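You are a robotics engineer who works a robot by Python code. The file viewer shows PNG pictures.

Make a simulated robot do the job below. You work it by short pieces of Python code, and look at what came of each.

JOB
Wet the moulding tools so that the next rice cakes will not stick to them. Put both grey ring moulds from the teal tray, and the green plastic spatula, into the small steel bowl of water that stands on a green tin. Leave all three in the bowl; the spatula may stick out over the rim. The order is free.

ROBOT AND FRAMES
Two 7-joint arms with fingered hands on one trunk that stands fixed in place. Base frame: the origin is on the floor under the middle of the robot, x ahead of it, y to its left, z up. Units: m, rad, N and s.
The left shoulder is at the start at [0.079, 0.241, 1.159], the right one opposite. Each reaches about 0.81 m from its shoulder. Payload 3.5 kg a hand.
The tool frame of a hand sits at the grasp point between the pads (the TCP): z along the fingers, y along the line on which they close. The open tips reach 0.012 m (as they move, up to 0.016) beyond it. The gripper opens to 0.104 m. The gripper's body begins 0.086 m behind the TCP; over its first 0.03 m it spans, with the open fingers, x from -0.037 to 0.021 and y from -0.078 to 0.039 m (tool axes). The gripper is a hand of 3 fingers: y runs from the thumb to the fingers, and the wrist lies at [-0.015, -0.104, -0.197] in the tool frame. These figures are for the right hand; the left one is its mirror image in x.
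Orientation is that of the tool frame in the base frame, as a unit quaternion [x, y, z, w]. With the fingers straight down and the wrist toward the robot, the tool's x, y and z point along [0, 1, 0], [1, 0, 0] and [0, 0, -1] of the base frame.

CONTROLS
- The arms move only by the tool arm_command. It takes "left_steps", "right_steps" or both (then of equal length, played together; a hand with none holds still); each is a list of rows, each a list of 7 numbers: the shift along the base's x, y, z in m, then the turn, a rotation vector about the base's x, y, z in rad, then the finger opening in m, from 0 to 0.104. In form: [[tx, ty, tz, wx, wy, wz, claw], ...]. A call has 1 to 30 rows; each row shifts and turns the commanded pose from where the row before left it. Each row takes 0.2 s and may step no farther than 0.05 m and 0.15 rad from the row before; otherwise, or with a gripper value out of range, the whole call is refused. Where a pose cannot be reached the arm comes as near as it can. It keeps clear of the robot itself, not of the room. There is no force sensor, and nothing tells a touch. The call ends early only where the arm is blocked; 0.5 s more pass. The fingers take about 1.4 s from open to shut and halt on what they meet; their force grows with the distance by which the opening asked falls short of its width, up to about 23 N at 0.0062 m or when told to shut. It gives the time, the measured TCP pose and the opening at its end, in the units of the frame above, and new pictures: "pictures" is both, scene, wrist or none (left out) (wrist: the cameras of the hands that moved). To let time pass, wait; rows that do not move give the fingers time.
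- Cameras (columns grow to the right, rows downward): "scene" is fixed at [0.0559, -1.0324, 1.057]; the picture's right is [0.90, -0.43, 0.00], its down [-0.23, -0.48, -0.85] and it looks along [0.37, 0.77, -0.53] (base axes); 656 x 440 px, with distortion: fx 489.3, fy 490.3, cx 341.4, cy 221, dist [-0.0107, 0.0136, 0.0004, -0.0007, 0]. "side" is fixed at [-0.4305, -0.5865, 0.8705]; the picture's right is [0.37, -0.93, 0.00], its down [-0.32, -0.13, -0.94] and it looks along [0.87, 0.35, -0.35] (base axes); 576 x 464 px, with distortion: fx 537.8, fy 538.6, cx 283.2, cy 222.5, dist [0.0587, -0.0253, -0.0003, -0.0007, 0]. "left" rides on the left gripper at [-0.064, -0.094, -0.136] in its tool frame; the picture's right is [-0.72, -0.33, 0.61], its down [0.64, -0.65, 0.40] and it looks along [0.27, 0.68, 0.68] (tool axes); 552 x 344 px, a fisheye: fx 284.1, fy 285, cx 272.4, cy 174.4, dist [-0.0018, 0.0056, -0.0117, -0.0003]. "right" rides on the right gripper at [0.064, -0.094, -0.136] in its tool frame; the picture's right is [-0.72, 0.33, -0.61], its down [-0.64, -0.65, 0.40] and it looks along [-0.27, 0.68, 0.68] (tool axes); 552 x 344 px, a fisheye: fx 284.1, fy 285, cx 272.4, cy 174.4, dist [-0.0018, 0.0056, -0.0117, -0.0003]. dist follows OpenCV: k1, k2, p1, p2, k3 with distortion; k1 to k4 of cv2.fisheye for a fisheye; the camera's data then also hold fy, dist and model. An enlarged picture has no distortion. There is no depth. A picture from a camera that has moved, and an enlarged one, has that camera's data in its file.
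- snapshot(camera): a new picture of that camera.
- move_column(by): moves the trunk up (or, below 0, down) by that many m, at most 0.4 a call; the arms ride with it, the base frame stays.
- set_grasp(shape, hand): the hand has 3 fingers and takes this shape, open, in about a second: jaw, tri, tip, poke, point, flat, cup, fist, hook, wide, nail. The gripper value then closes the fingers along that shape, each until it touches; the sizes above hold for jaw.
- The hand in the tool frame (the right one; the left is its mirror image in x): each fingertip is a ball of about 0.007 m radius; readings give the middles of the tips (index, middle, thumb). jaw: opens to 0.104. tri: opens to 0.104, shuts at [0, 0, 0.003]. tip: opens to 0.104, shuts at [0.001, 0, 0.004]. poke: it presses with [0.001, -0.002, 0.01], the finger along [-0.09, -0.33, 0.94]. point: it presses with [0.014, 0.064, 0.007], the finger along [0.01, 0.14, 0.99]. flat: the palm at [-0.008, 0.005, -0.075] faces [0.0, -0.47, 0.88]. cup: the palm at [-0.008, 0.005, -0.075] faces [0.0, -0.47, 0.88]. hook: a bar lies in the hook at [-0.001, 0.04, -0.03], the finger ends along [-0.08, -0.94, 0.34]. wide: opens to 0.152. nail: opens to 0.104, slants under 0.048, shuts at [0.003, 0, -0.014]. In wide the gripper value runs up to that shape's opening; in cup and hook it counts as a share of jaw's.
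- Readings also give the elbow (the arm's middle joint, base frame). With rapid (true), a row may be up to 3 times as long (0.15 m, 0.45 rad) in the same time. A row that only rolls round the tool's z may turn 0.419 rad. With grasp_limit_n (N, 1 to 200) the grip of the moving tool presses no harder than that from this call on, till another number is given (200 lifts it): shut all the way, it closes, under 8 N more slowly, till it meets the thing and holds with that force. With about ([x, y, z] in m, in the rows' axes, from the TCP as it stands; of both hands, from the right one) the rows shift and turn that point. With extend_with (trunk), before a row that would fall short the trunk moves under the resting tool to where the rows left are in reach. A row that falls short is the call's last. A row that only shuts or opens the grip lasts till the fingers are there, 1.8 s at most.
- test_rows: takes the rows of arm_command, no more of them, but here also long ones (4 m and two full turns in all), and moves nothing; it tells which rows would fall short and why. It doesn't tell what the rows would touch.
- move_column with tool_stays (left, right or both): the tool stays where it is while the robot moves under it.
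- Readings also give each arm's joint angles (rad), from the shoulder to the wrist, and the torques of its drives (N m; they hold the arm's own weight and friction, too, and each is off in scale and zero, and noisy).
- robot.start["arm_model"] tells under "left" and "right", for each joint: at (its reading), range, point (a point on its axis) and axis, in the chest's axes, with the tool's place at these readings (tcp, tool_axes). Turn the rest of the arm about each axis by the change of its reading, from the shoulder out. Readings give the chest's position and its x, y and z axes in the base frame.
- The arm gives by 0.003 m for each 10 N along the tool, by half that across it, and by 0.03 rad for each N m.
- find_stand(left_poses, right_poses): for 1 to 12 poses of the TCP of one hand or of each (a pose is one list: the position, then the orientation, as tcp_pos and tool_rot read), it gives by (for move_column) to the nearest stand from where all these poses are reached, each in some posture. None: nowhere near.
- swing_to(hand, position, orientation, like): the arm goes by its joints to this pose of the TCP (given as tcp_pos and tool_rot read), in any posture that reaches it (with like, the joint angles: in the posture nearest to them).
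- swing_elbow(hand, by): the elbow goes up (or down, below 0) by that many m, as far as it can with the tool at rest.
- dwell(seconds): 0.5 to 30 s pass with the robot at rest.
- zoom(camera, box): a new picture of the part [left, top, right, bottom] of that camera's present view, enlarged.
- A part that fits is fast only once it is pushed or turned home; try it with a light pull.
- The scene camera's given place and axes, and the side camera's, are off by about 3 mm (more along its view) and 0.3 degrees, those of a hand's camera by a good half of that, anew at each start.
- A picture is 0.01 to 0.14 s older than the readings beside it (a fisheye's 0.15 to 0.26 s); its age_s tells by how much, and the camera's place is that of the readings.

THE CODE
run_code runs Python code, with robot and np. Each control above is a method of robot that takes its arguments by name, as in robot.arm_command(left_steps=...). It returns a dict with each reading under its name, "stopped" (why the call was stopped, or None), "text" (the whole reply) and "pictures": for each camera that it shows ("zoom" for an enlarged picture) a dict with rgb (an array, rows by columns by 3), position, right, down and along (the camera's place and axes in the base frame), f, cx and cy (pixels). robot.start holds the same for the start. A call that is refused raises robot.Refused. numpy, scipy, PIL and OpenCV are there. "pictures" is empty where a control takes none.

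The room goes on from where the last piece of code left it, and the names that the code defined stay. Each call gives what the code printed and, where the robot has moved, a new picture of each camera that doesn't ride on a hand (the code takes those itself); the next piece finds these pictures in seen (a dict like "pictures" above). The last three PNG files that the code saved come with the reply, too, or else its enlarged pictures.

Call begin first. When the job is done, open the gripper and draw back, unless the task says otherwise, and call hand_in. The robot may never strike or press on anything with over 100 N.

Request:
begin()

```text
The code runs in /workdir/runs/start0.
time: 0.0
left_tcp_pos: [0.3457, -0.029, 0.743]
left_tool_rot: [0.707, 0.707, 0.0, 0.0]
left_opening: 0.1038
left_shape: jaw
left_fingertips: [[-0.0061, 0.0587, 0.0023], [0.011, 0.0586, 0.0037], [0.0005, -0.0593, 0.0016]]
left_joint angles: [0.188, -0.005, -1.014, 1.955, -0.522, -1.593, 0.904]
left_joint torques: [4.57, -5.06, 0.11, 5.23, -0.44, 0.43, 0.0]
left_elbow: [0.1009, 0.2152, 0.8581]
right_tcp_pos: [0.2931, -0.4133, 0.7687]
right_tool_rot: [0.707, 0.707, 0.0, 0.0]
right_opening: 0.1037
right_shape: jaw
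right_fingertips: [[0.0068, 0.0576, 0.0028], [-0.0112, 0.0589, 0.0044], [0.0002, -0.0587, 0.002]]
right_joint angles: [-0.848, 0.778, 0.518, 2.299, 0.675, -0.78, 0.293]
right_joint torques: [-0.84, 5.76, 3.6, 4.54, -0.04, 0.45, 0.06]
right_elbow: [-0.0852, -0.4635, 1.031]
trunk travel left (down, up): [-0.257, 0.497]
chest position: [0.0597, -0.0005, 1.1625]
chest axes: [[0.9863, 0.0, -0.1647], [0.0, 1.0, 0.0], [0.1647, 0.0, 0.9863]]
at 0 s; pictures: scene, side
```

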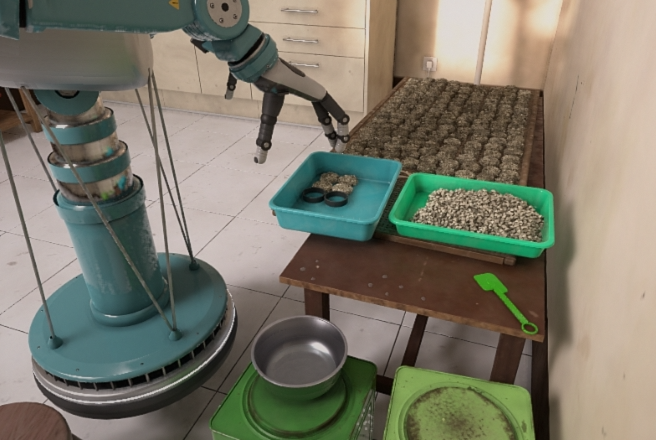

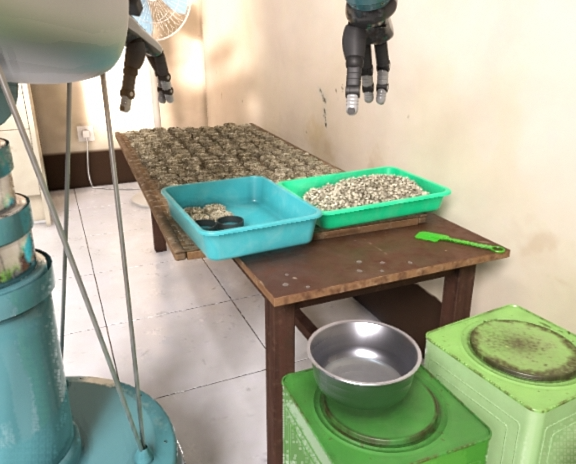

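```python
import numpy as np, cv2
from PIL import Image
print(robot.start.keys())
print(robot.start['arm_model'])
for k,v in robot.start['pictures'].items():
    print(k,{a:(b if a!='rgb' else b.shape) for a,b in v.items()})
z1=robot.zoom(camera='scene',box=[260,140,420,250])
z2=robot.zoom(camera='side',box=[150,160,330,280])
print(z1['text'])
print({a:(b if a!='rgb' else b.shape) for a,b in z1['pictures']['zoom'].items()})
```

```text
dict_keys(['stopped', 'text', 'time', 'left_tcp_pos', 'left_tool_rot', 'left_opening', 'left_shape', 'left_fingertips', 'left_joint angles', 'left_joint torques', 'left_elbow', 'right_tcp_pos', 'right_tool_rot', 'right_opening', 'right_shape', 'right_fingertips', 'right_joint angles', 'right_joint torques', 'right_elbow', 'trunk travel left (down, up)', 'chest position', 'chest axes', 'pictures', 'arm_model'])
{'left': {'at': [0.18797, -0.00559, -1.01473, 1.95477, -0.52168, -1.59314, 0.90356], 'range': [[-1.15192, 2.96706], [-0.40143, 2.56563], [-2.56563, 2.56563], [0.03491, 2.51327], [-2.86234, 2.86234], [-2.00713, 2.00713], [-3.00197, 3.00197]], 'point': [[0.02, 0.1735, 0.0], [0.02, 0.2405, 0.0], [0.0369, 0.24, -0.0889], [0.0912, 0.2144, -0.2933], [0.1383, 0.1352, -0.2771], [0.2159, -0.0135, -0.1893], [0.2558, -0.0135, -0.2272]], 'axis': [[0.0, -1.0, 0.0], [0.9824, 0.0, 0.1869], [-0.1869, 0.0055, 0.9824], [-0.8349, -0.5279, -0.1559], [-0.41, 0.7854, -0.4637], [-0.5408, -0.6187, -0.5698], [-0.7251, -0.0005, 0.6887]], 'slides': [False, False, False, False, False, False, False], 'tcp': [0.3514, -0.0285, -0.3666], 'tool_axes': [[-0.0002, 1.0, 0.0004], [0.9864, 0.0002, 0.1646], [0.1646, 0.0005, -0.9864]]}, 'right': {'at': [-0.84858, 0.77789, 0.51819, 2.29895, 0.67492, -0.77999, 0.29269], 'range': [[-1.15192, 2.96706], [-0.40143, 2.56563], [-2.56563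, 2.56563], [0.03491, 2.51327], [-2.86234, 2.86234], [-2.00713, 2.00713], [-3.00197, 3.00197]], 'point': [[0.02, -0.1735, 0.0], [0.02, -0.2405, 0.0], [-0.0284, -0.304, -0.0426], [-0.1172, -0.4623, -0.1542], [-0.0255, -0.466, -0.1725], [0.1598, -0.4274, -0.1728], [0.1997, -0.4274, -0.2107]], 'axis': [[0.0, -1.0, 0.0], [-0.661, 0.0, 0.7503], [-0.5346, -0.7018, -0.4709], [0.13, -0.6189, 0.7747], [0.9791, 0.2036, -0.0016], [0.1994, -0.9572, 0.2097], [0.7249, 0.0001, -0.6888]], 'slides': [False, False, False, False, False, False, False], 'tcp': [0.2953, -0.4123, -0.3502], 'tool_axes': [[-0.0007, 1.0, -0.0005], [0.9864, 0.0008, 0.1644], [0.1644, -0.0004, -0.9864]]}}
scene {'position': array([ 0.0559, -1.0324,  1.057 ]), 'right': array([ 0.902 , -0.4317,  0.    ]), 'down': array([-0.2281, -0.4767, -0.849 ]), 'along': array([ 0.3665,  0.7658, -0.5285]), 'f': 489.3, 'cx': 341.4, 'cy': 221.0, 'fy': 490.3, 'dist': array([-0.0107,  0.0136,  0.0004, -0.0007,  0.    ]), 'model': 'radial', 'age_s': 0.055, 'rgb': (440, 656, 3)}
right {'position': array([ 0.1985, -0.3484,  0.9046]), 'right': array([ 0.3264, -0.7201,  0.6123]), 'down': array([-0.6523, -0.6403, -0.4056]), 'along': array([ 0.6841, -0.2671, -0.6787]), 'f': 284.1, 'cx': 272.4, 'cy': 174.4, 'fy': 285.0, 'dist': array([-0.0018,  0.0056, -0.0117, -0.0003]), 'model': 'fisheye', 'age_s': 0.198, 'rgb': (344, 552, 3)}
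left {'position': array([ 0.2519, -0.0918,  0.8793]), 'right': array([-0.3252, -0.7194, -0.6137]), 'down': array([-0.6535,  0.64  , -0.4041]), 'along': array([ 0.6835,  0.2697, -0.6783]), 'f': 284.1, 'cx': 272.4, 'cy': 174.4, 'fy': 285.0, 'dist': array([-0.0018,  0.0056, -0.0117, -0.0003]), 'model': 'fisheye', 'age_s': 0.241, 'rgb': (344, 552, 3)}
side {'position': array([-0.4305, -0.5865,  0.8705]), 'right': array([ 0.3705, -0.9288,  0.    ]), 'down': array([-0.3219, -0.1284, -0.938 ]), 'along': array([ 0.8713,  0.3476, -0.3465]), 'f': 537.8, 'cx': 283.2, 'cy': 222.5, 'fy': 538.6, 'dist': array([ 0.0587, -0.0253, -0.0003, -0.0007,  0.    ]), 'model': 'radial', 'age_s': 0.055, 'rgb': (464, 576, 3)}
4.04 times; it has an f, cx and cy of its own
{'position': array([ 0.0559, -1.0324,  1.057 ]), 'right': array([ 0.902 , -0.4317,  0.    ]), 'down': array([-0.2281, -0.4767, -0.849 ]), 'along': array([ 0.3665,  0.7658, -0.5285]), 'f': 1975.2, 'cx': 333.4, 'cy': 326.6, 'age_s': 0.055, 'rgb': (444, 656, 3)}
at 0 s; pictures: 002_zoom.png, 003_zoom.png
```

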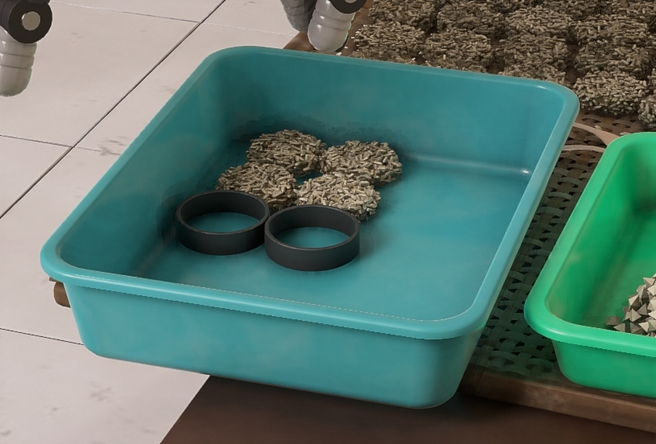

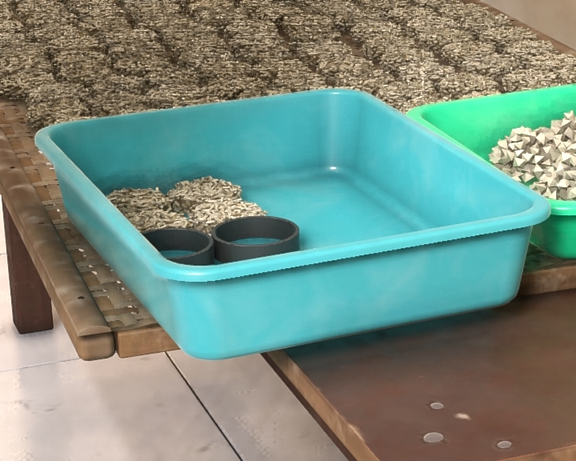

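```python
def ray(p,u,v):
    m=p.get('model'); fy=p.get('fy',p['f'])
    K=np.array([[p['f'],0,p['cx']],[0,fy,p['cy']],[0,0,1.]])
    pt=np.array([[[u,v]]],float)
    if m=='fisheye': x,y=cv2.fisheye.undistortPoints(pt,K,np.array(p['dist'],float))[0,0]
    elif m=='radial': x,y=cv2.undistortPoints(pt,K,np.array(p['dist'],float))[0,0]
    else: x,y=(u-p['cx'])/p['f'],(v-p['cy'])/fy
    d=x*np.array(p['right'])+y*np.array(p['down'])+np.array(p['along'])
    return np.array(p['position'],float),d/np.linalg.norm(d)
def proj(p,P):
    P=np.atleast_2d(P).astype(float)-p['position']
    c=np.stack([P@p['right'],P@p['down'],P@p['along']],1)
    m=p.get('model'); fy=p.get('fy',p['f'])
    K=np.array([[p['f'],0,p['cx']],[0,fy,p['cy']],[0,0,1.]])
    if m=='fisheye': return cv2.fisheye.projectPoints(c[None],np.zeros(3),np.zeros(3),K,np.array(p['dist'],float))[0][0]
    D=np.array(p['dist'],float) if m=='radial' else np.zeros(5)
    return cv2.projectPoints(c,np.zeros(3),np.zeros(3),K,D)[0][:,0]
def tri(*obs):
    A=np.zeros((3,3));b=np.zeros(3);rs=[ray(*o) for o in obs]
    for o,d in rs:
        M=np.eye(3)-np.outer(d,d);A+=M;b+=M@o
    P=np.linalg.solve(A,b)
    return P.round(4),[round(float(np.linalg.norm(np.cross(P-o,d))),4) for o,d in rs]
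def onz(p,u,v,z):
    o,d=ray(p,u,v);return (o+d*(z-o[2])/d[2]).round(4)
Z=lambda cam,box: robot.zoom(camera=cam,box=box)['pictures']['zoom']
t1=z1['pictures']['zoom'];t2=z2['pictures']['zoom']
print('ring A',tri((t1,223,208),(t2,171,240)))
print('ring B',tri((t1,312,225),(t2,256,229)))
s1=Z('scene',[450,260,570,345]); s2=Z('side',[400,200,520,290])
```

```text
ring A (array([ 0.4442, -0.0681,  0.4966]), [0.0018, 0.0018])
ring B (array([ 0.4847, -0.1066,  0.495 ]), [0.0022, 0.0022])
at 0 s; pictures: 004_zoom.png, 005_zoom.png
```

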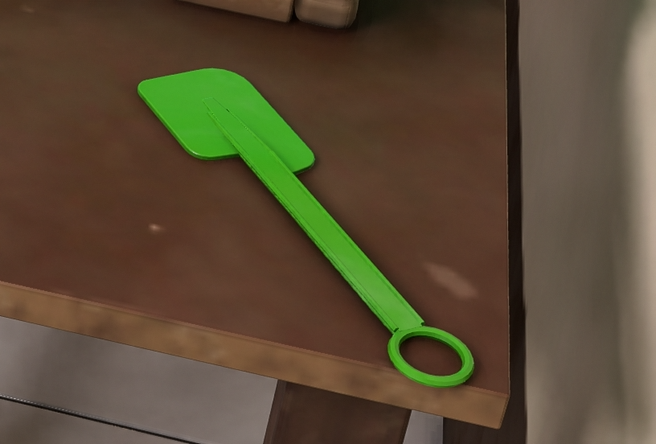

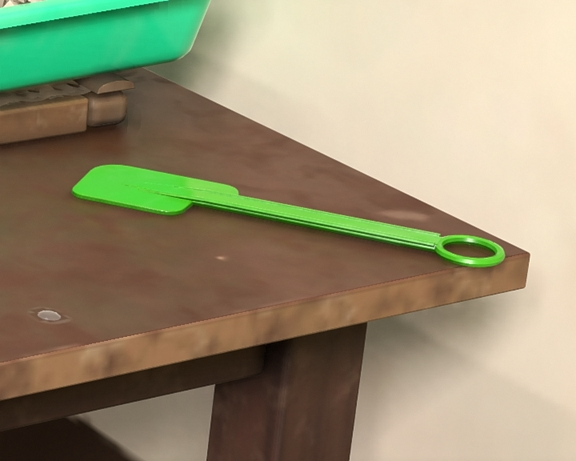

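```python
b1=Z('scene',[210,300,400,430]); b2=Z('side',[280,300,460,445])
Image.fromarray(robot.start['pictures']['right']['rgb']).save('r.png')
Image.fromarray(b1['rgb']).save('b1.png');Image.fromarray(b2['rgb']).save('b2.png')
```

```text
at 0 s; pictures: r.png, b1.png, b2.png
```

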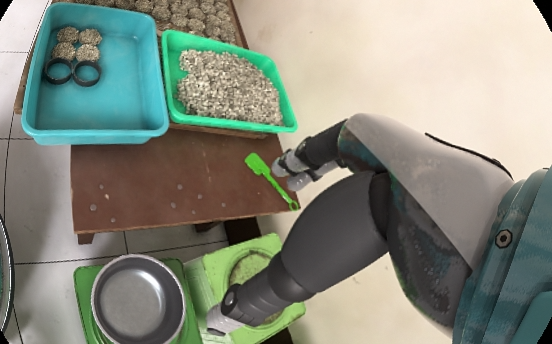

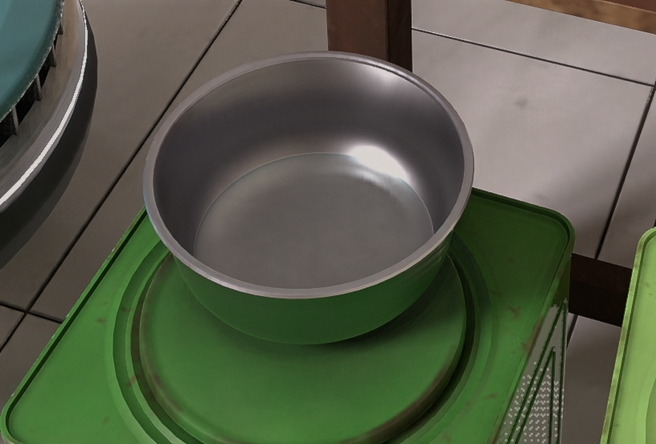

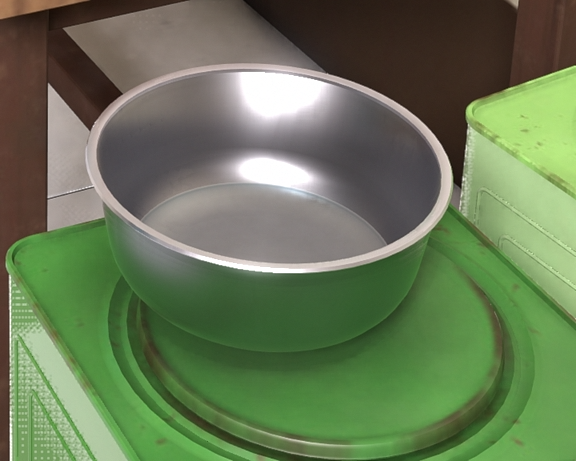

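```python
from scipy.optimize import least_squares
def fitcircle(obs,x0):
    def res(x):
        r=[]
        for p,pts in obs:
            for u,v in pts:
                o,d=ray(p,u,v);P=o+d*(x[2]-o[2])/d[2]
                r.append(np.hypot(*(P[:2]-x[:2]))-x[3])
        return r
    s=least_squares(res,x0);return s.x.round(4),np.round(s.fun,4)
print('bowl',fitcircle([(b1,[(143,185),(474,165),(325,51),(300,298),(200,274),(420,262),(200,89),(430,90)]),(b2,[(86,155),(453,185),(255,63),(285,272),(150,241),(400,252),(140,84),(380,95)])],[.27,-.43,.43,.09]))
print('spat ring',tri((s1,431,355),(s2,470,249)))
print('handle end',tri((s1,408,326),(s2,438,240)))
print('blade corner',tri((s1,139,88),(s2,73,191)))
print('blade corner2',tri((s1,197,157),(s2,178,212)))
print('blade corner3',tri((s1,314,163),(s2,237,190)))
print('table corner',tri((s1,508,396),(s2,529,254)))
print('spot',tri((s1,155,228),(s2,221,258)))
print('ringA',fitcircle([(t1,[(176,210),(270,207),(223,190),(223,234)]),(t2,[(213,241),(172,228),(145,233),(190,255)])],[.44,-.07,.5,.03]))
print('ringB',fitcircle([(t1,[(264,226),(361,227),(312,205),(312,250)]),(t2,[(213,234),(299,230),(256,216),(256,246)])],[.48,-.1,.5,.03]))
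print('tray corners',tri((t1,42,262),(t2,40,140)))
print('tray corners',tri((t1,470,332),(t2,548,205)))
print('tray corners',tri((t1,45,268),(t2,165,275)))
print('tray corners',tri((t1,222,48),(t2,40,135)))
print('tray corners',tri((t1,575,93),(t2,350,90)))
```

```text
bowl (array([ 0.2553, -0.4449,  0.4128,  0.0849]), array([ 0.0001,  0.0003, -0.0041,  0.0031,  0.0027,  0.0037, -0.0039,
       -0.0053,  0.0025, -0.0037,  0.0045, -0.0028,  0.0019, -0.0035,
        0.0047, -0.0003]))
spat ring (array([ 0.6141, -0.6155,  0.4597]), [0.0025, 0.0025])
handle end (array([ 0.6154, -0.6032,  0.4612]), [0.0023, 0.0023])
blade corner (array([ 0.619 , -0.4594,  0.4587]), [0.0033, 0.0033])
blade corner2 (array([ 0.6104, -0.5028,  0.4598]), [0.0024, 0.0024])
blade corner3 (array([ 0.6474, -0.5227,  0.4587]), [0.0025, 0.0025])
table corner (array([ 0.6266, -0.6379,  0.456 ]), [0.0026, 0.0026])
spot (array([ 0.5749, -0.5241,  0.4567]), [0.0026, 0.0026])
ringA (array([ 0.4412, -0.0735,  0.4981,  0.0266]), array([ 0.0002,  0.0023, -0.0043,  0.0055, -0.0046,  0.0017,  0.0025,
       -0.0034]))
ringB (array([ 0.482 , -0.1112,  0.4965,  0.0277]), array([-0.0002,  0.002 , -0.0051,  0.0038,  0.003 , -0.0043,  0.0036,
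       -0.0028]))
tray corners (array([ 0.313 , -0.0958,  0.5593]), [0.0494, 0.0494])
tray corners (array([ 0.4808, -0.3021,  0.5351]), [0.0047, 0.0047])
tray corners (array([ 0.3104, -0.1437,  0.531 ]), [0.004, 0.004])
tray corners (array([0.4995, 0.0613, 0.5359]), [0.0003, 0.0003])
tray corners (array([ 0.6734, -0.0884,  0.5352]), [0.003, 0.003])
at 0 s; pictures: none, as the robot has not moved
```

```python
from scipy.spatial.transform import Rotation as R
R0=R.from_quat([.7071068,.7071068,0,0])
def Q(yaw): return (R.from_euler('z',yaw,degrees=True)*R0)
for name,p,y in [('ring',[.46,-.12,.485],45),('ring',[.46,-.12,.485],0),('ringA',[.42,-.09,.485],45),('bowl',[.255,-.445,.36],0),('bowl',[.255,-.445,.36],45),('spat',[.617,-.55,.45],0)]:
    print(name,y,robot.find_stand(right_poses=[p+list(Q(y).as_quat())])['text'])
l=robot.snapshot(camera='left')['pictures']['left']
Image.fromarray(l['rgb']).resize((1104,688)).save('l.png')
r=robot.snapshot(camera='right')['pictures']['right']
Image.fromarray(r['rgb']).resize((1104,688)).save('r.png')
```

```text
ring 45 by: -0.1
ring 0 by: -0.1
ringA 45 by: -0.1
bowl 0 by: -0.2
bowl 45 by: -0.2
spat 0 by: None
at 0 s; pictures: scene, side, l.png, r.png
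```

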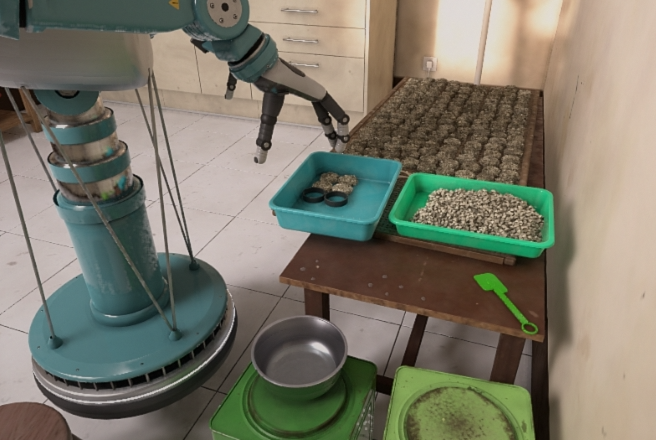

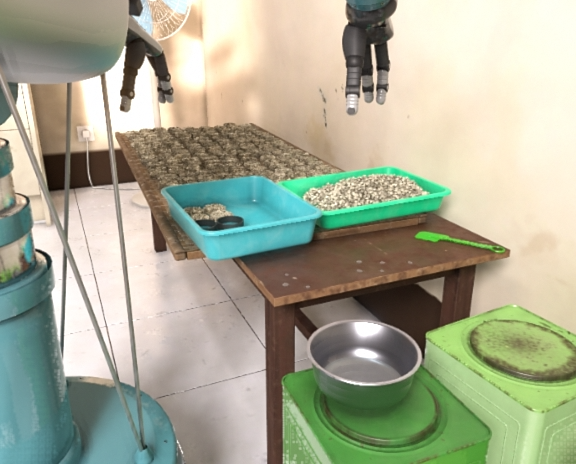

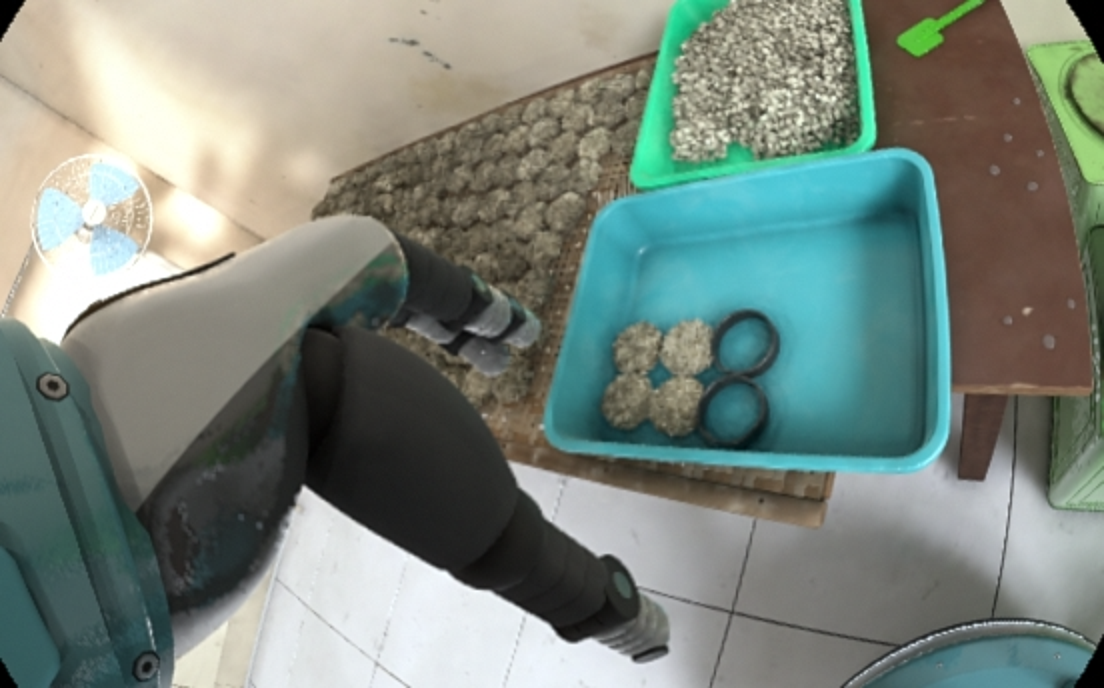

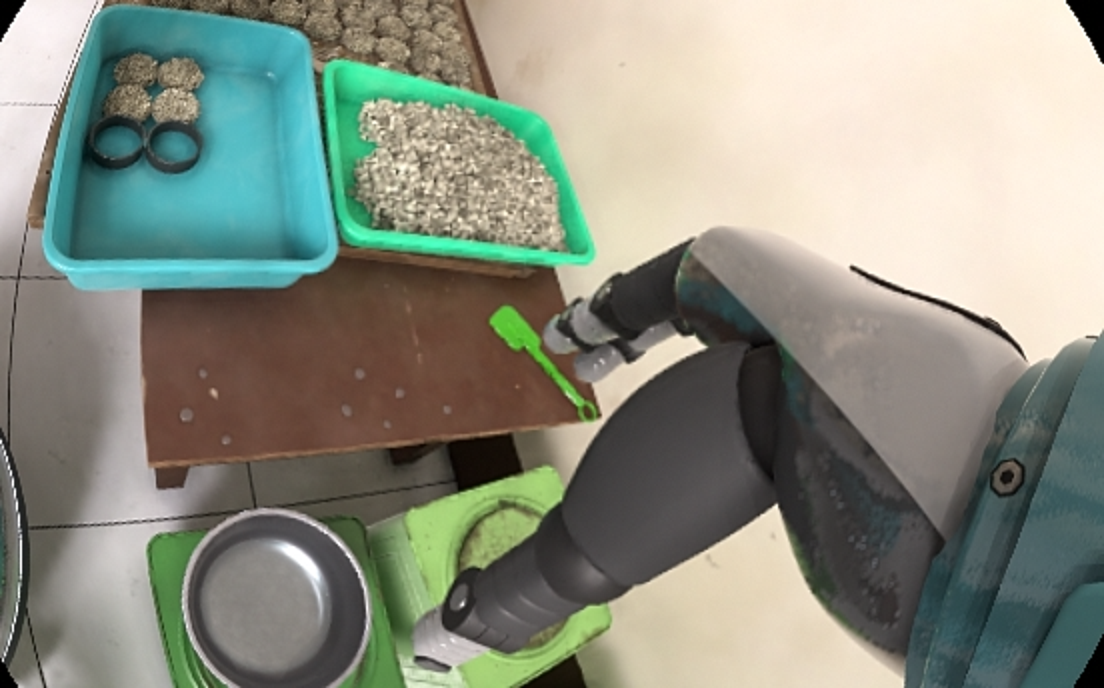

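```python
def Q(yaw,pitch=0,roll=0):
    # pitch>0: fingertips lean away from wrist (toward tool +y); roll about tool y
    return R.from_euler('z',yaw,degrees=True)*R.from_euler('y',-pitch,degrees=True)*R.from_euler('x',roll,degrees=True)*R0
for p in ([.617,-.55,.45],[.617,-.53,.455],[.617,-.55,.47]):
  for y,pt,ro in [(0,0,0),(-15,0,0),(-30,0,0),(0,10,0),(0,20,0),(0,0,-15),(0,0,-30),(0,10,-15)]:
    print(p,y,pt,ro,robot.find_stand(right_poses=[p+list(Q(y,pt,ro).as_quat())])['text'])
print('A',tri((l,733/2-.25,411/2-.25),(r,117/2-.25,141/2-.25)))
print('B',tri((l,747/2-.25,343/2-.25),(r,174/2-.25,146/2-.25)))
print('corner',onz(r,600/2,418/2,.457),onz(r,587/2,411/2,.46),onz(r,148/2,466/2,.457),onz(r,556/2,268/2,.457))
```

```text
[0.617, -0.55, 0.45] 0 0 0 by: None
[0.617, -0.55, 0.45] -15 0 0 by: -0.2
[0.617, -0.55, 0.45] -30 0 0 by: -0.2
[0.617, -0.55, 0.45] 0 10 0 by: None
[0.617, -0.55, 0.45] 0 20 0 by: None
[0.617, -0.55, 0.45] 0 0 -15 by: -0.2
[0.617, -0.55, 0.45] 0 0 -30 by: -0.2
[0.617, -0.55, 0.45] 0 10 -15 by: -0.2
[0.617, -0.53, 0.455] 0 0 0 by: None
[0.617, -0.53, 0.455] -15 0 0 by: -0.2
[0.617, -0.53, 0.455] -30 0 0 by: -0.2
[0.617, -0.53, 0.455] 0 10 0 by: -0.2
[0.617, -0.53, 0.455] 0 20 0 by: -0.2
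[0.617, -0.53, 0.455] 0 0 -15 by: -0.2
[0.617, -0.53, 0.455] 0 0 -30 by: -0.2
[0.617, -0.53, 0.455] 0 10 -15 by: -0.2
[0.617, -0.55, 0.47] 0 0 0 by: None
[0.617, -0.55, 0.47] -15 0 0 by: -0.2
[0.617, -0.55, 0.47] -30 0 0 by: -0.2
[0.617, -0.55, 0.47] 0 10 0 by: -0.2
[0.617, -0.55, 0.47] 0 20 0 by: -0.2
[0.617, -0.55, 0.47] 0 0 -15 by: -0.2
[0.617, -0.55, 0.47] 0 0 -30 by: -0.2
[0.617, -0.55, 0.47] 0 10 -15 by: -0.2
A (array([ 0.4613, -0.0516,  0.4812]), [0.0022, 0.0022])
B (array([ 0.5012, -0.0935,  0.4821]), [0.0018, 0.0018])
corner [ 0.6246 -0.627   0.457 ] [ 0.6165 -0.6051  0.46  ] [ 0.2808 -0.2839  0.457 ] [ 0.7748 -0.4881  0.457 ]
at 0 s; pictures: scene, side
```

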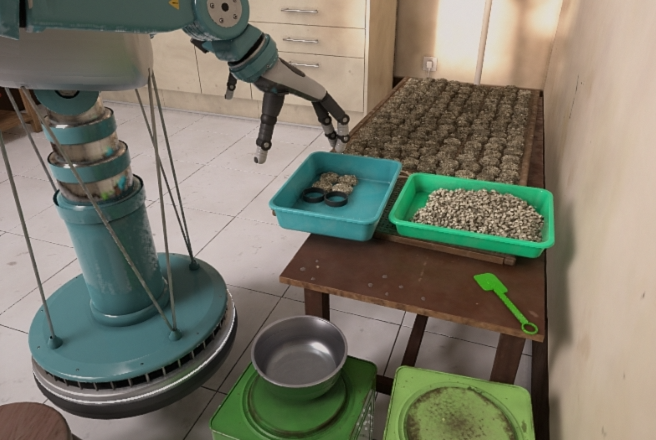

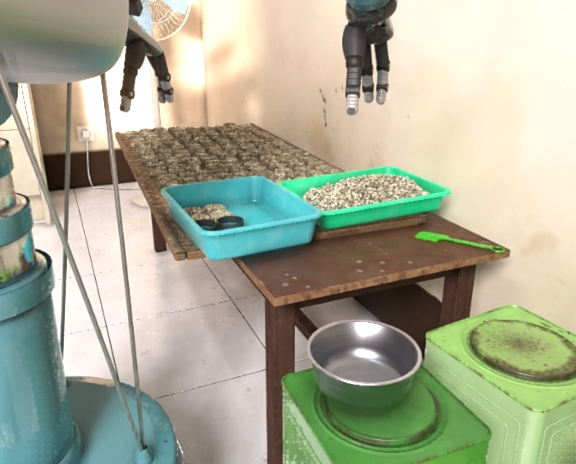

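```python
S=robot.start
def upd(res):
    global S
    S=res
    if res.get('stopped'): print('STOPPED',res['stopped'])
    return res
def pose(h='right'): return np.array(S[h+'_tcp_pos']),R.from_quat(S[h+'_tool_rot'])
CMD={h:[pose(h)[0],Q(0),0.104] for h in('left','right')}
def rows_to(h,p=None,rot=None,op=None,step=.03,astep=.1,n=None):
    p0,r0,o0=CMD[h]
    p=p0 if p is None else np.array(p,float); rot=r0 if rot is None else rot; op=o0 if op is None else op
    d=p-p0; w=(rot*r0.inv()).as_rotvec()
    n=n or max(1,int(np.ceil(max(np.linalg.norm(d)/step,np.linalg.norm(w)/astep))))
    return [list(d/n)+list(w/n)+[op] for i in range(n)],[p,rot,op]
def show(h='right'):
    p,r=pose(h);print(h,'t',S['time'],'tcp',p,'err',(p-CMD[h][0]).round(4),'roterr',(r*CMD[h][1].inv()).as_rotvec().round(3),'open',S[h+'_opening'],'elbow',S[h+'_elbow'],'q',S[h+'_joint angles'])
def go(h,p=None,rot=None,op=None,step=.03,astep=.1,n=None,test=True,**kw):
    rows,new=rows_to(h,p,rot,op,step,astep,n)
    for i in range(0,len(rows),30):
        res=upd(robot.arm_command(**{h+'_steps':rows[i:i+30]},**kw))
        if res['stopped']:
            print(res['text']);CMD[h]=[*pose(h),new[2]];return res
    CMD[h]=new;show(h);return res
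def test(h,p=None,rot=None):
    rows,new=rows_to(h,p,rot,step=.045,astep=.14)
    print(robot.test_rows(**{h+'_steps':rows})['text'])
test('left',[.35,.22,.76])
res=go('left',[.35,.22,.76])
print(res['text'])
```

```text
every row is in reach
left fingertips at the last pose, as now bent (base frame): [[0.408, 0.215, 0.757], [0.409, 0.232, 0.756], [0.291, 0.221, 0.758]]
left t 2.3 tcp [0.3485 0.2217 0.7605] err [-0.0015  0.0017  0.0005] roterr [-0.001  0.001  0.   ] open 0.1038 elbow [0.0485, 0.4348, 0.9297] q [-0.08, 0.742, -0.478, 2.416, 0.021, -1.325, 0.853]
time: 2.3
left_tcp_pos: [0.3485, 0.2217, 0.7605]
left_tool_rot: [0.707, 0.707, -0.001, 0.0]
left_opening: 0.1038
left_shape: jaw
left_fingertips: [[-0.0061, 0.0587, 0.0023], [0.011, 0.0586, 0.0037], [0.0005, -0.0593, 0.0016]]
left_joint angles: [-0.08, 0.742, -0.478, 2.416, 0.021, -1.325, 0.853]
left_joint torques: [3.18, 3.78, 2.57, 5.06, -0.47, 0.39, 0.03]
left_elbow: [0.0485, 0.4348, 0.9297]
right_tcp_pos: [0.2931, -0.4134, 0.7686]
right_tool_rot: [0.707, 0.707, 0.0, 0.0]
right_opening: 0.1037
right_shape: jaw
right_fingertips: [[0.0068, 0.0576, 0.0028], [-0.0112, 0.0589, 0.0044], [0.0002, -0.0587, 0.002]]
right_joint angles: [-0.848, 0.778, 0.517, 2.299, 0.675, -0.78, 0.293]
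right_joint torques: [-0.67, 5.55, 3.55, 4.91, -0.06, 0.4, 0.07]
right_elbow: [-0.0852, -0.4635, 1.031]
left joints allow a turn about the tool's z of: [5.061, -1.222]
trunk travel left (down, up): [-0.257, 0.497]
chest position: [0.0597, -0.0006, 1.1627]
chest axes: [[0.9864, 0.0, -0.1646], [0.0, 1.0, 0.0001], [0.1646, -0.0001, 0.9864]]
at 2 s; pictures: scene, side
```

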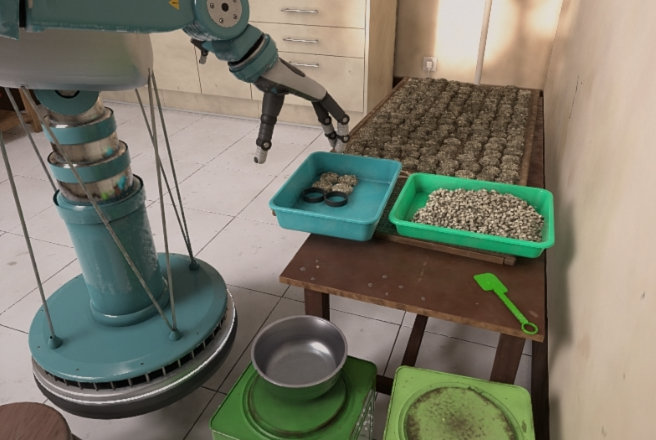

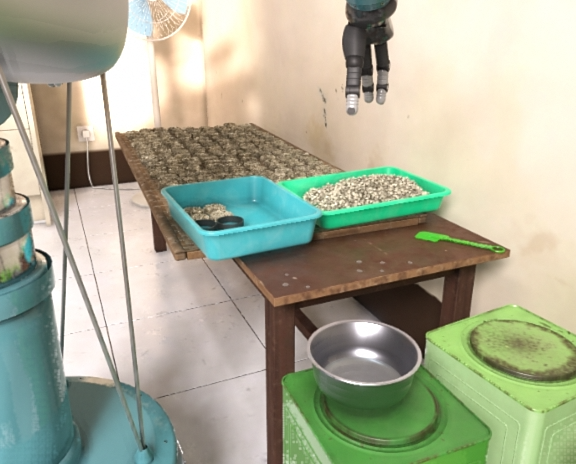

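```python
res=upd(robot.move_column(by=-0.12));print(res['text'])
for h in('left','right'): CMD[h][0]=pose(h)[0]
def snap(c): return robot.snapshot(camera=c)['pictures'][c]
def save(p,name,s=2): 
    im=Image.fromarray(p['rgb']); im.resize((im.width*s,im.height*s),Image.BICUBIC).save(name+'.png')
l2=snap('left');r2=snap('right');save(l2,'l');save(r2,'r')
```

```text
time: 4.3
left_tcp_pos: [0.3491, 0.2209, 0.6369]
left_tool_rot: [0.707, 0.707, -0.002, -0.001]
left_opening: 0.1038
left_shape: jaw
left_fingertips: [[-0.0061, 0.0587, 0.0023], [0.011, 0.0586, 0.0037], [0.0005, -0.0593, 0.0016]]
left_joint angles: [-0.25, 0.485, -0.257, 2.498, -0.068, -1.267, 0.56]
left_joint torques: [1.13, 2.63, 1.03, 5.09, -0.31, 0.62, 0.07]
left_elbow: [0.0101, 0.3763, 0.8003]
right_tcp_pos: [0.2927, -0.4118, 0.6486]
right_tool_rot: [0.707, 0.707, 0.0, 0.001]
right_opening: 0.1037
right_shape: jaw
right_fingertips: [[0.0068, 0.0576, 0.0028], [-0.0112, 0.0589, 0.0044], [0.0002, -0.0587, 0.002]]
right_joint angles: [-0.871, 0.644, 0.602, 2.354, 0.724, -0.709, 0.159]
right_joint torques: [-1.58, 4.49, 2.97, 4.4, -0.03, 0.47, 0.04]
right_elbow: [-0.0801, -0.4352, 0.9252]
trunk travel left (down, up): [-0.137, 0.617]
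chest position: [0.1046, 0.0001, 1.0457]
chest axes: [[0.9569, 0.0, -0.2904], [0.0, 1.0, 0.0001], [0.2904, -0.0001, 0.9569]]
at 4 s; pictures: scene, side, l.png, r.png
```

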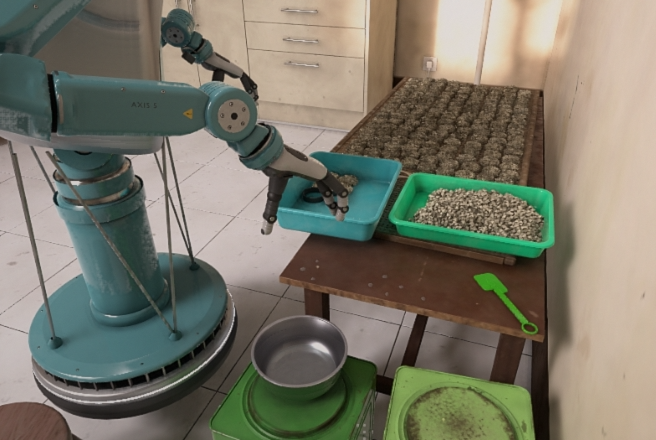

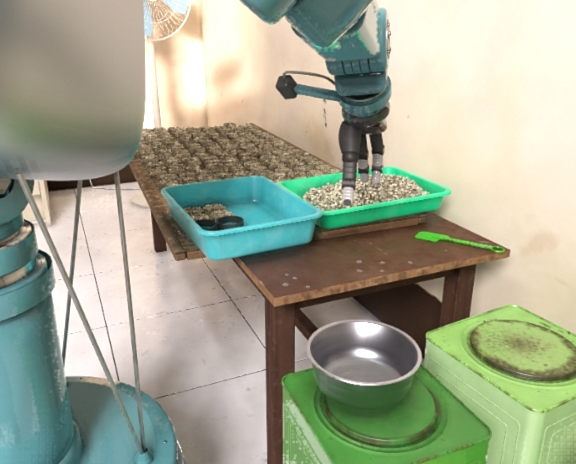

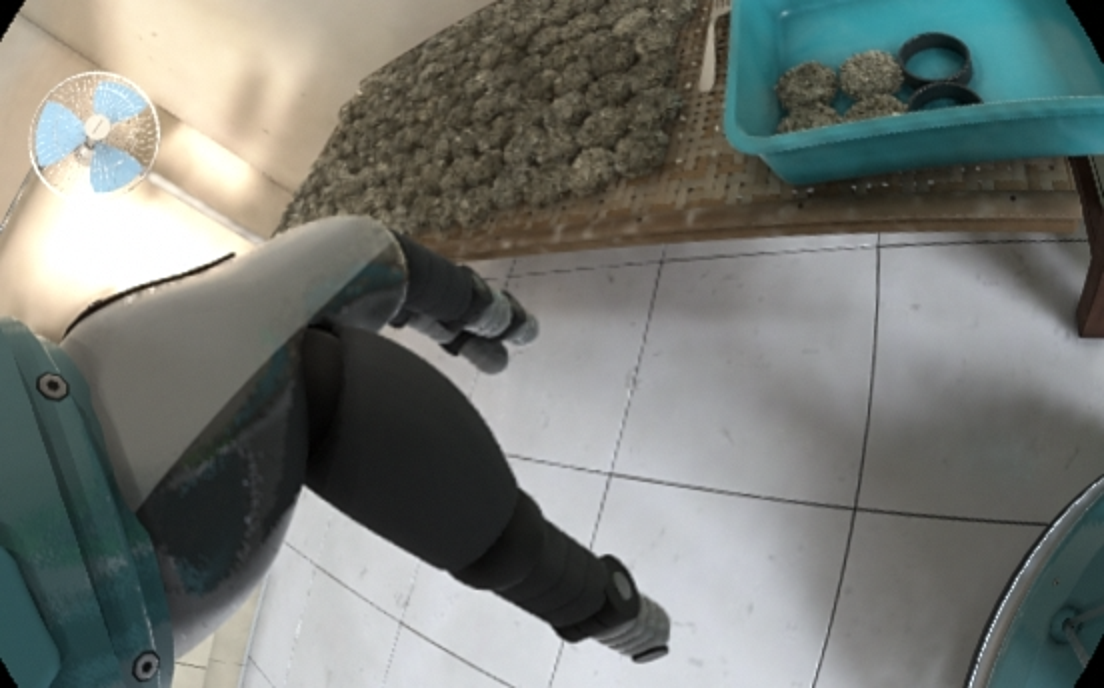

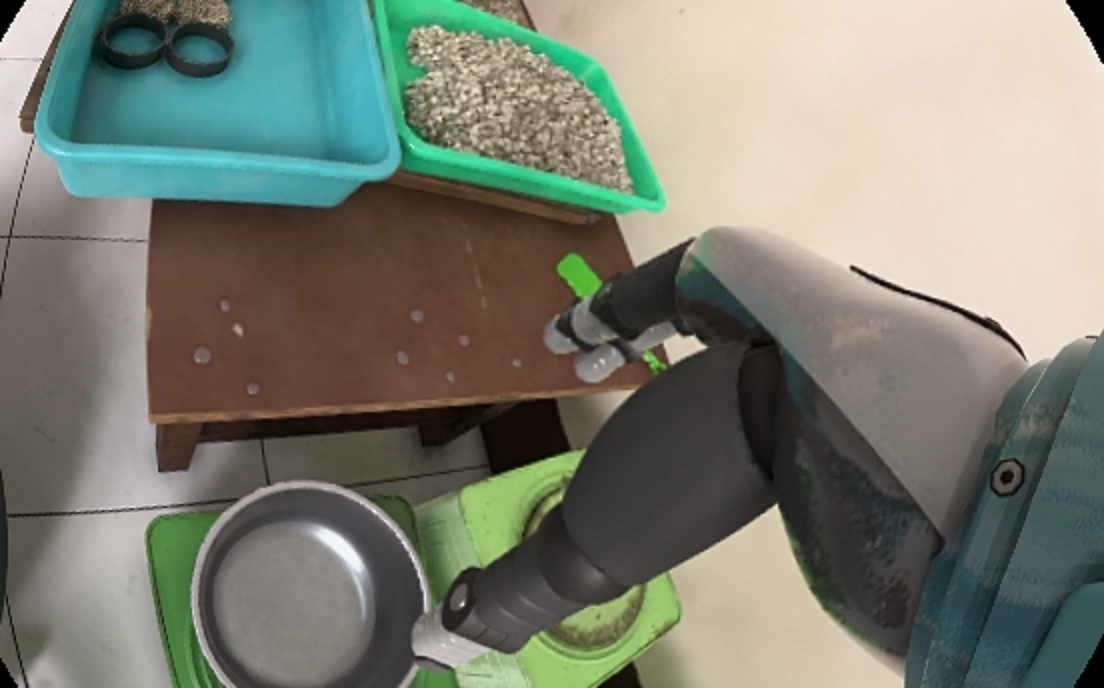

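```python
rb=Z('right',[80,225,240,344]); rr=Z('right',[30,0,140,60]); ll=Z('left',[420,0,520,70])
```

```text
at 4 s; pictures: 049_zoom.png, 050_zoom.png, 051_zoom.png
```

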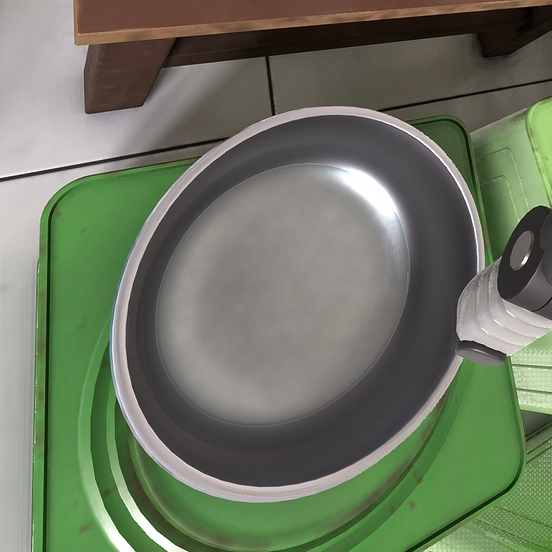

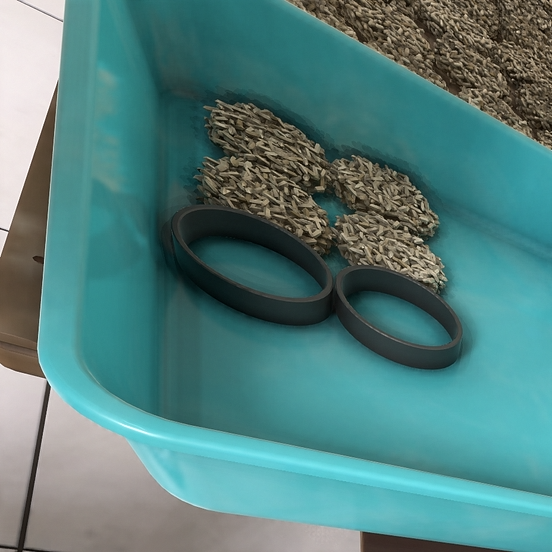

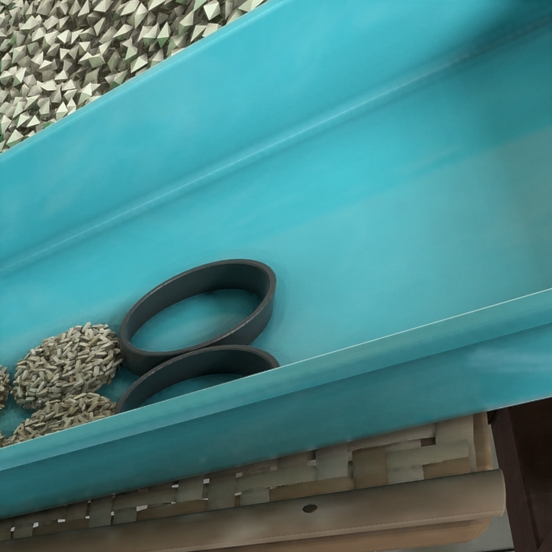

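```python
B_rr=[(335,285),(345,270),(370,265),(410,277),(450,307),(463,335),(450,348),(420,348),(380,333),(348,308)]
B_ll=[(118,335),(135,303),(180,273),(235,258),(268,264),(277,281),(262,312),(220,340),(160,356),(128,351)]
A_rr=[(171,222),(185,208),(215,205),(260,216),(310,247),(333,280),(320,299),(280,301),(230,283),(185,250)]
A_ll=[(117,405),(150,371),(200,348),(240,345),(270,354)]
print('B',fitcircle([(rr,B_rr),(ll,B_ll)],[.5,-.1,.49,.03]))
print('A',fitcircle([(rr,A_rr),(ll,A_ll)],[.46,-.05,.49,.03]))
rim_rb=[(111,335),(135,245),(200,158),(280,113),(350,107),(420,134),(470,190),(484,245),(440,398),(380,460),(300,497),(240,502),(170,478),(125,415)]
wat_rb=[(157,325),(175,250),(230,190),(310,164),(380,182),(410,250),(392,335),(330,405),(250,426),(190,405)]
rim1=[(143,185),(474,165),(325,51),(300,298),(200,274),(420,262),(200,89),(430,90)]
rim2=[(86,155),(453,185),(255,63),(285,272),(150,241),(400,252),(140,84),(380,95)]
for o in ([(b1,rim1)],[(b2,rim2)],[(b1,rim1),(b2,rim2)]):
    print('rim',fitcircle([(rb,rim_rb)]+o,[.27,-.43,.41,.09]))
w1=[(196,240),(215,198),(260,165),(320,153),(400,177),(432,225)];w2=[(142,218),(180,194),(250,183),(320,197),(385,240)]
for o in ([(b1,w1)],[(b2,w2)],[(b1,w1),(b2,w2)]):
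    print('water',fitcircle([(rb,wat_rb)]+o,[.27,-.43,.37,.07]))
```

```text
B (array([ 0.5021, -0.0953,  0.4856,  0.0288]), array([ 0.0009, -0.0005, -0.0002, -0.0007, -0.0019, -0.0007, -0.0002,
        0.0002,  0.0007,  0.0007,  0.0009,  0.0013,  0.0011,  0.0007,
       -0.0001, -0.0007, -0.0004, -0.0008, -0.0007,  0.0004]))
A (array([ 0.4608, -0.0541,  0.4858,  0.0289]), array([ 0.0003, -0.0003, -0.0003,  0.0001, -0.0014, -0.001 , -0.0006,
        0.0006,  0.0002, -0.0001,  0.0009,  0.0008,  0.0014,  0.0001,
       -0.0006]))
rim (array([ 0.2619, -0.4387,  0.4006,  0.086 ]), array([-0.002 , -0.0014,  0.0007,  0.0023,  0.0022,  0.0017,  0.0034,
        0.0026, -0.0001, -0.001 , -0.0018, -0.0017, -0.0013, -0.0024,
        0.0047, -0.004 , -0.0005,  0.0005,  0.0032, -0.0013,  0.0023,
       -0.0063]))
rim (array([ 0.2636, -0.4382,  0.408 ,  0.0853]), array([-0.0002, -0.0004,  0.0004,  0.0005, -0.0007, -0.0022, -0.0007,
       -0.0011, -0.0016, -0.0012, -0.0009, -0.0002,  0.0007, -0.0002,
       -0.0015,  0.0017,  0.0023,  0.0003,  0.0013,  0.0018,  0.0002,
        0.0015]))
rim (array([ 0.262 , -0.4397,  0.407 ,  0.0854]), array([-0.0002,  0.0004,  0.0021,  0.0028,  0.0016, -0.0002,  0.0004,
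       -0.0008, -0.0031, -0.0031, -0.0029, -0.0021, -0.0007, -0.0011,
        0.0052, -0.0038, -0.0058,  0.0053,  0.007 ,  0.0026, -0.0013,
       -0.0097, -0.0007,  0.0005,  0.006 , -0.0032, -0.0008, -0.0014,
        0.0035,  0.0036]))
water (array([ 0.2621, -0.4387,  0.3444,  0.0645]), array([-0.002 , -0.0003,  0.0007,  0.0018,  0.0064,  0.0027, -0.0001,
       -0.0007, -0.0022, -0.0017,  0.0039,  0.0031,  0.0008, -0.0027,
       -0.0049, -0.0046]))
water (array([ 0.2647, -0.4385,  0.3497,  0.0645]), array([ 0.0002,  0.0006, -0.0003, -0.0013,  0.0021, -0.0011, -0.002 ,
       -0.0002, -0.    ,  0.001 , -0.0005, -0.0005,  0.0001,  0.0003,
        0.0019]))
water (array([ 0.2622, -0.4393,  0.3504,  0.0637]), array([ 0.    ,  0.0017,  0.0021,  0.0019,  0.0051,  0.0006, -0.002 ,
       -0.0016, -0.0018, -0.0004,  0.0043,  0.0015, -0.0028, -0.0071,
       -0.0078, -0.0045,  0.0011,  0.0017,  0.0026,  0.0024,  0.0032]))
at 4 s; pictures: none, as the robot has not moved
```

```python
u45=np.array([1,1,0])/2**.5
cB=np.array([.5021,-.0953,.486]);cA=np.array([.4608,-.0541,.486])
gB=cB-.026*u45
test('right',[gB[0],gB[1],.60],Q(45))
test('right',[gB[0],gB[1],.475],Q(45))
gA=cA-.026*u45
test('right',[gA[0],gA[1],.475],Q(45))
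```

```text
every row is in reach
right fingertips at the last pose, as now bent (base frame): [[0.521, -0.069, 0.597], [0.534, -0.08, 0.596], [0.442, -0.156, 0.598]]
every row is in reach
right fingertips at the last pose, as now bent (base frame): [[0.52, -0.069, 0.472], [0.533, -0.08, 0.471], [0.442, -0.156, 0.473]]
every row is in reach
right fingertips at the last pose, as now bent (base frame): [[0.48, -0.028, 0.472], [0.492, -0.039, 0.471], [0.401, -0.115, 0.473]]
at 4 s; pictures: scene, side
```

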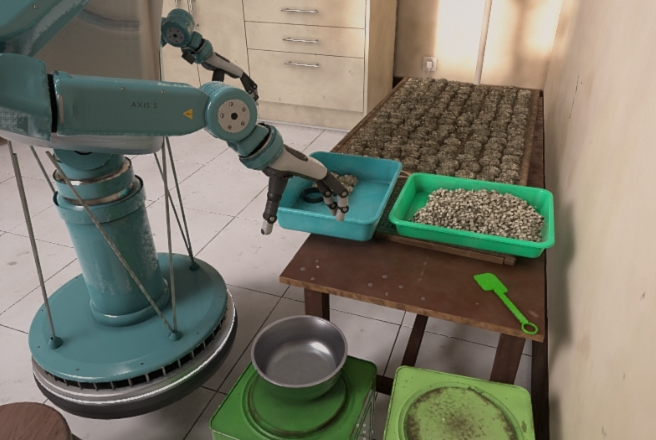

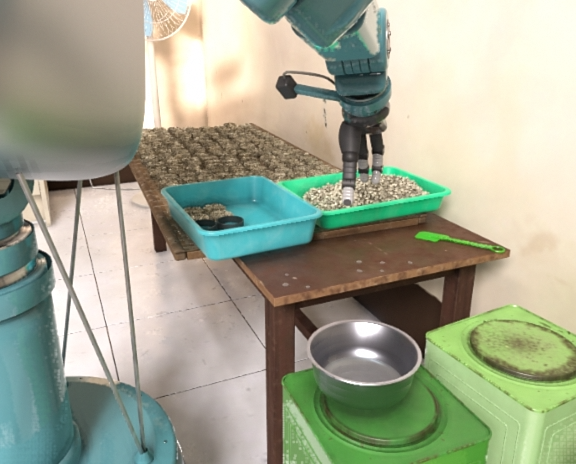

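```python
res=go('right',[gB[0],gB[1],.62],Q(45),op=.028)
res=go('right',[gB[0],gB[1],.56],Q(45),op=.028)
print(res['right_fingertips'])
def circ(c,rad,z=None,n=48):
    t=np.linspace(0,2*np.pi,n,endpoint=False);return np.stack([c[0]+rad*np.cos(t),c[1]+rad*np.sin(t),np.full(n,c[2] if z is None else z)],1)
def tips(h='right'):
    p,r=pose(h);return p+r.apply(S[h+'_fingertips'])
def overlay(p,name,sets,s=2):
    im=cv2.resize(p['rgb'],None,fx=s,fy=s,interpolation=cv2.INTER_CUBIC)
    for pts,col in sets:
        for u,v in proj(p,pts):
            if abs(u)<5000 and abs(v)<5000: cv2.circle(im,(int(round((u+.5)*s-.5)),int(round((v+.5)*s-.5))),2 if len(pts)<8 else 1,col,-1)
    Image.fromarray(im).save(name+'.png')
r3=snap('right');overlay(r3,'r',[(circ(cA,.029),(255,0,0)),(circ(cB,.029),(255,0,0)),(tips(),(255,255,0))])
print(proj(r3,[cA,cB]))
```

```text
right t 7.2 tcp [ 0.4835 -0.1142  0.6227] err [-0.0002 -0.0005  0.0027] roterr [-0.001  0.003  0.001] open 0.0292 elbow [0.1989, -0.3637, 0.7697] q [0.489, 0.468, -0.569, 1.963, 0.576, -1.197, -0.096]
right t 8.0 tcp [ 0.4819 -0.1145  0.5617] err [-0.0018 -0.0008  0.0017] roterr [-0.     0.004 -0.   ] open 0.0292 elbow [0.1874, -0.3549, 0.7647] q [0.44, 0.445, -0.602, 1.792, 0.553, -1.011, -0.175]
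[[0.0058, 0.0203, 0.0038], [-0.012, 0.0213, 0.0037], [-0.0007, -0.0223, 0.0026]]
[[170.43157064 185.07712779]
 [222.42586892 227.03794571]]
at 8 s; pictures: scene, side, r.png
```

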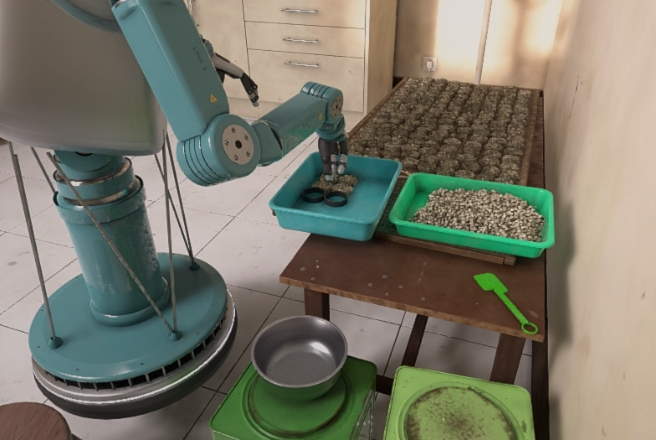

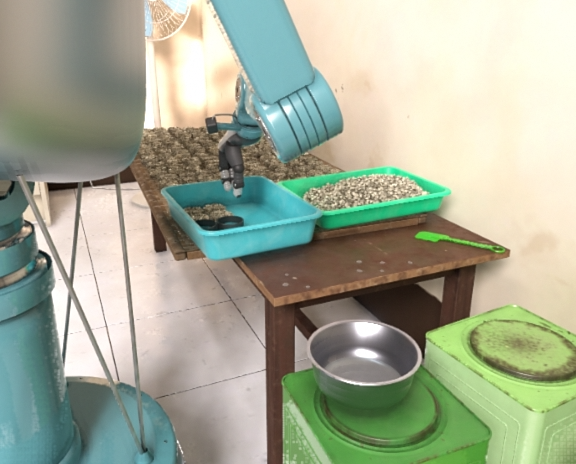

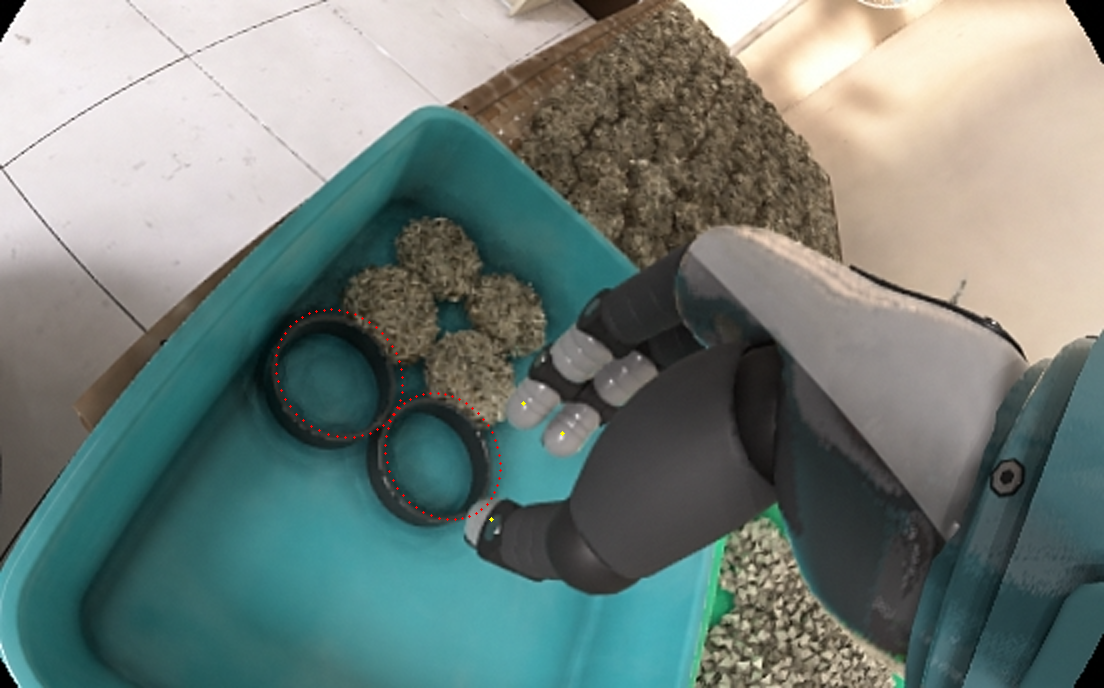

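```python
rz=Z('right',[120,140,270,275]); lz=Z('left',[420,0,520,70]); sz=Z('side',[180,160,280,245])
```

```text
at 8 s; pictures: 060_zoom.png, 061_zoom.png, 062_zoom.png
```

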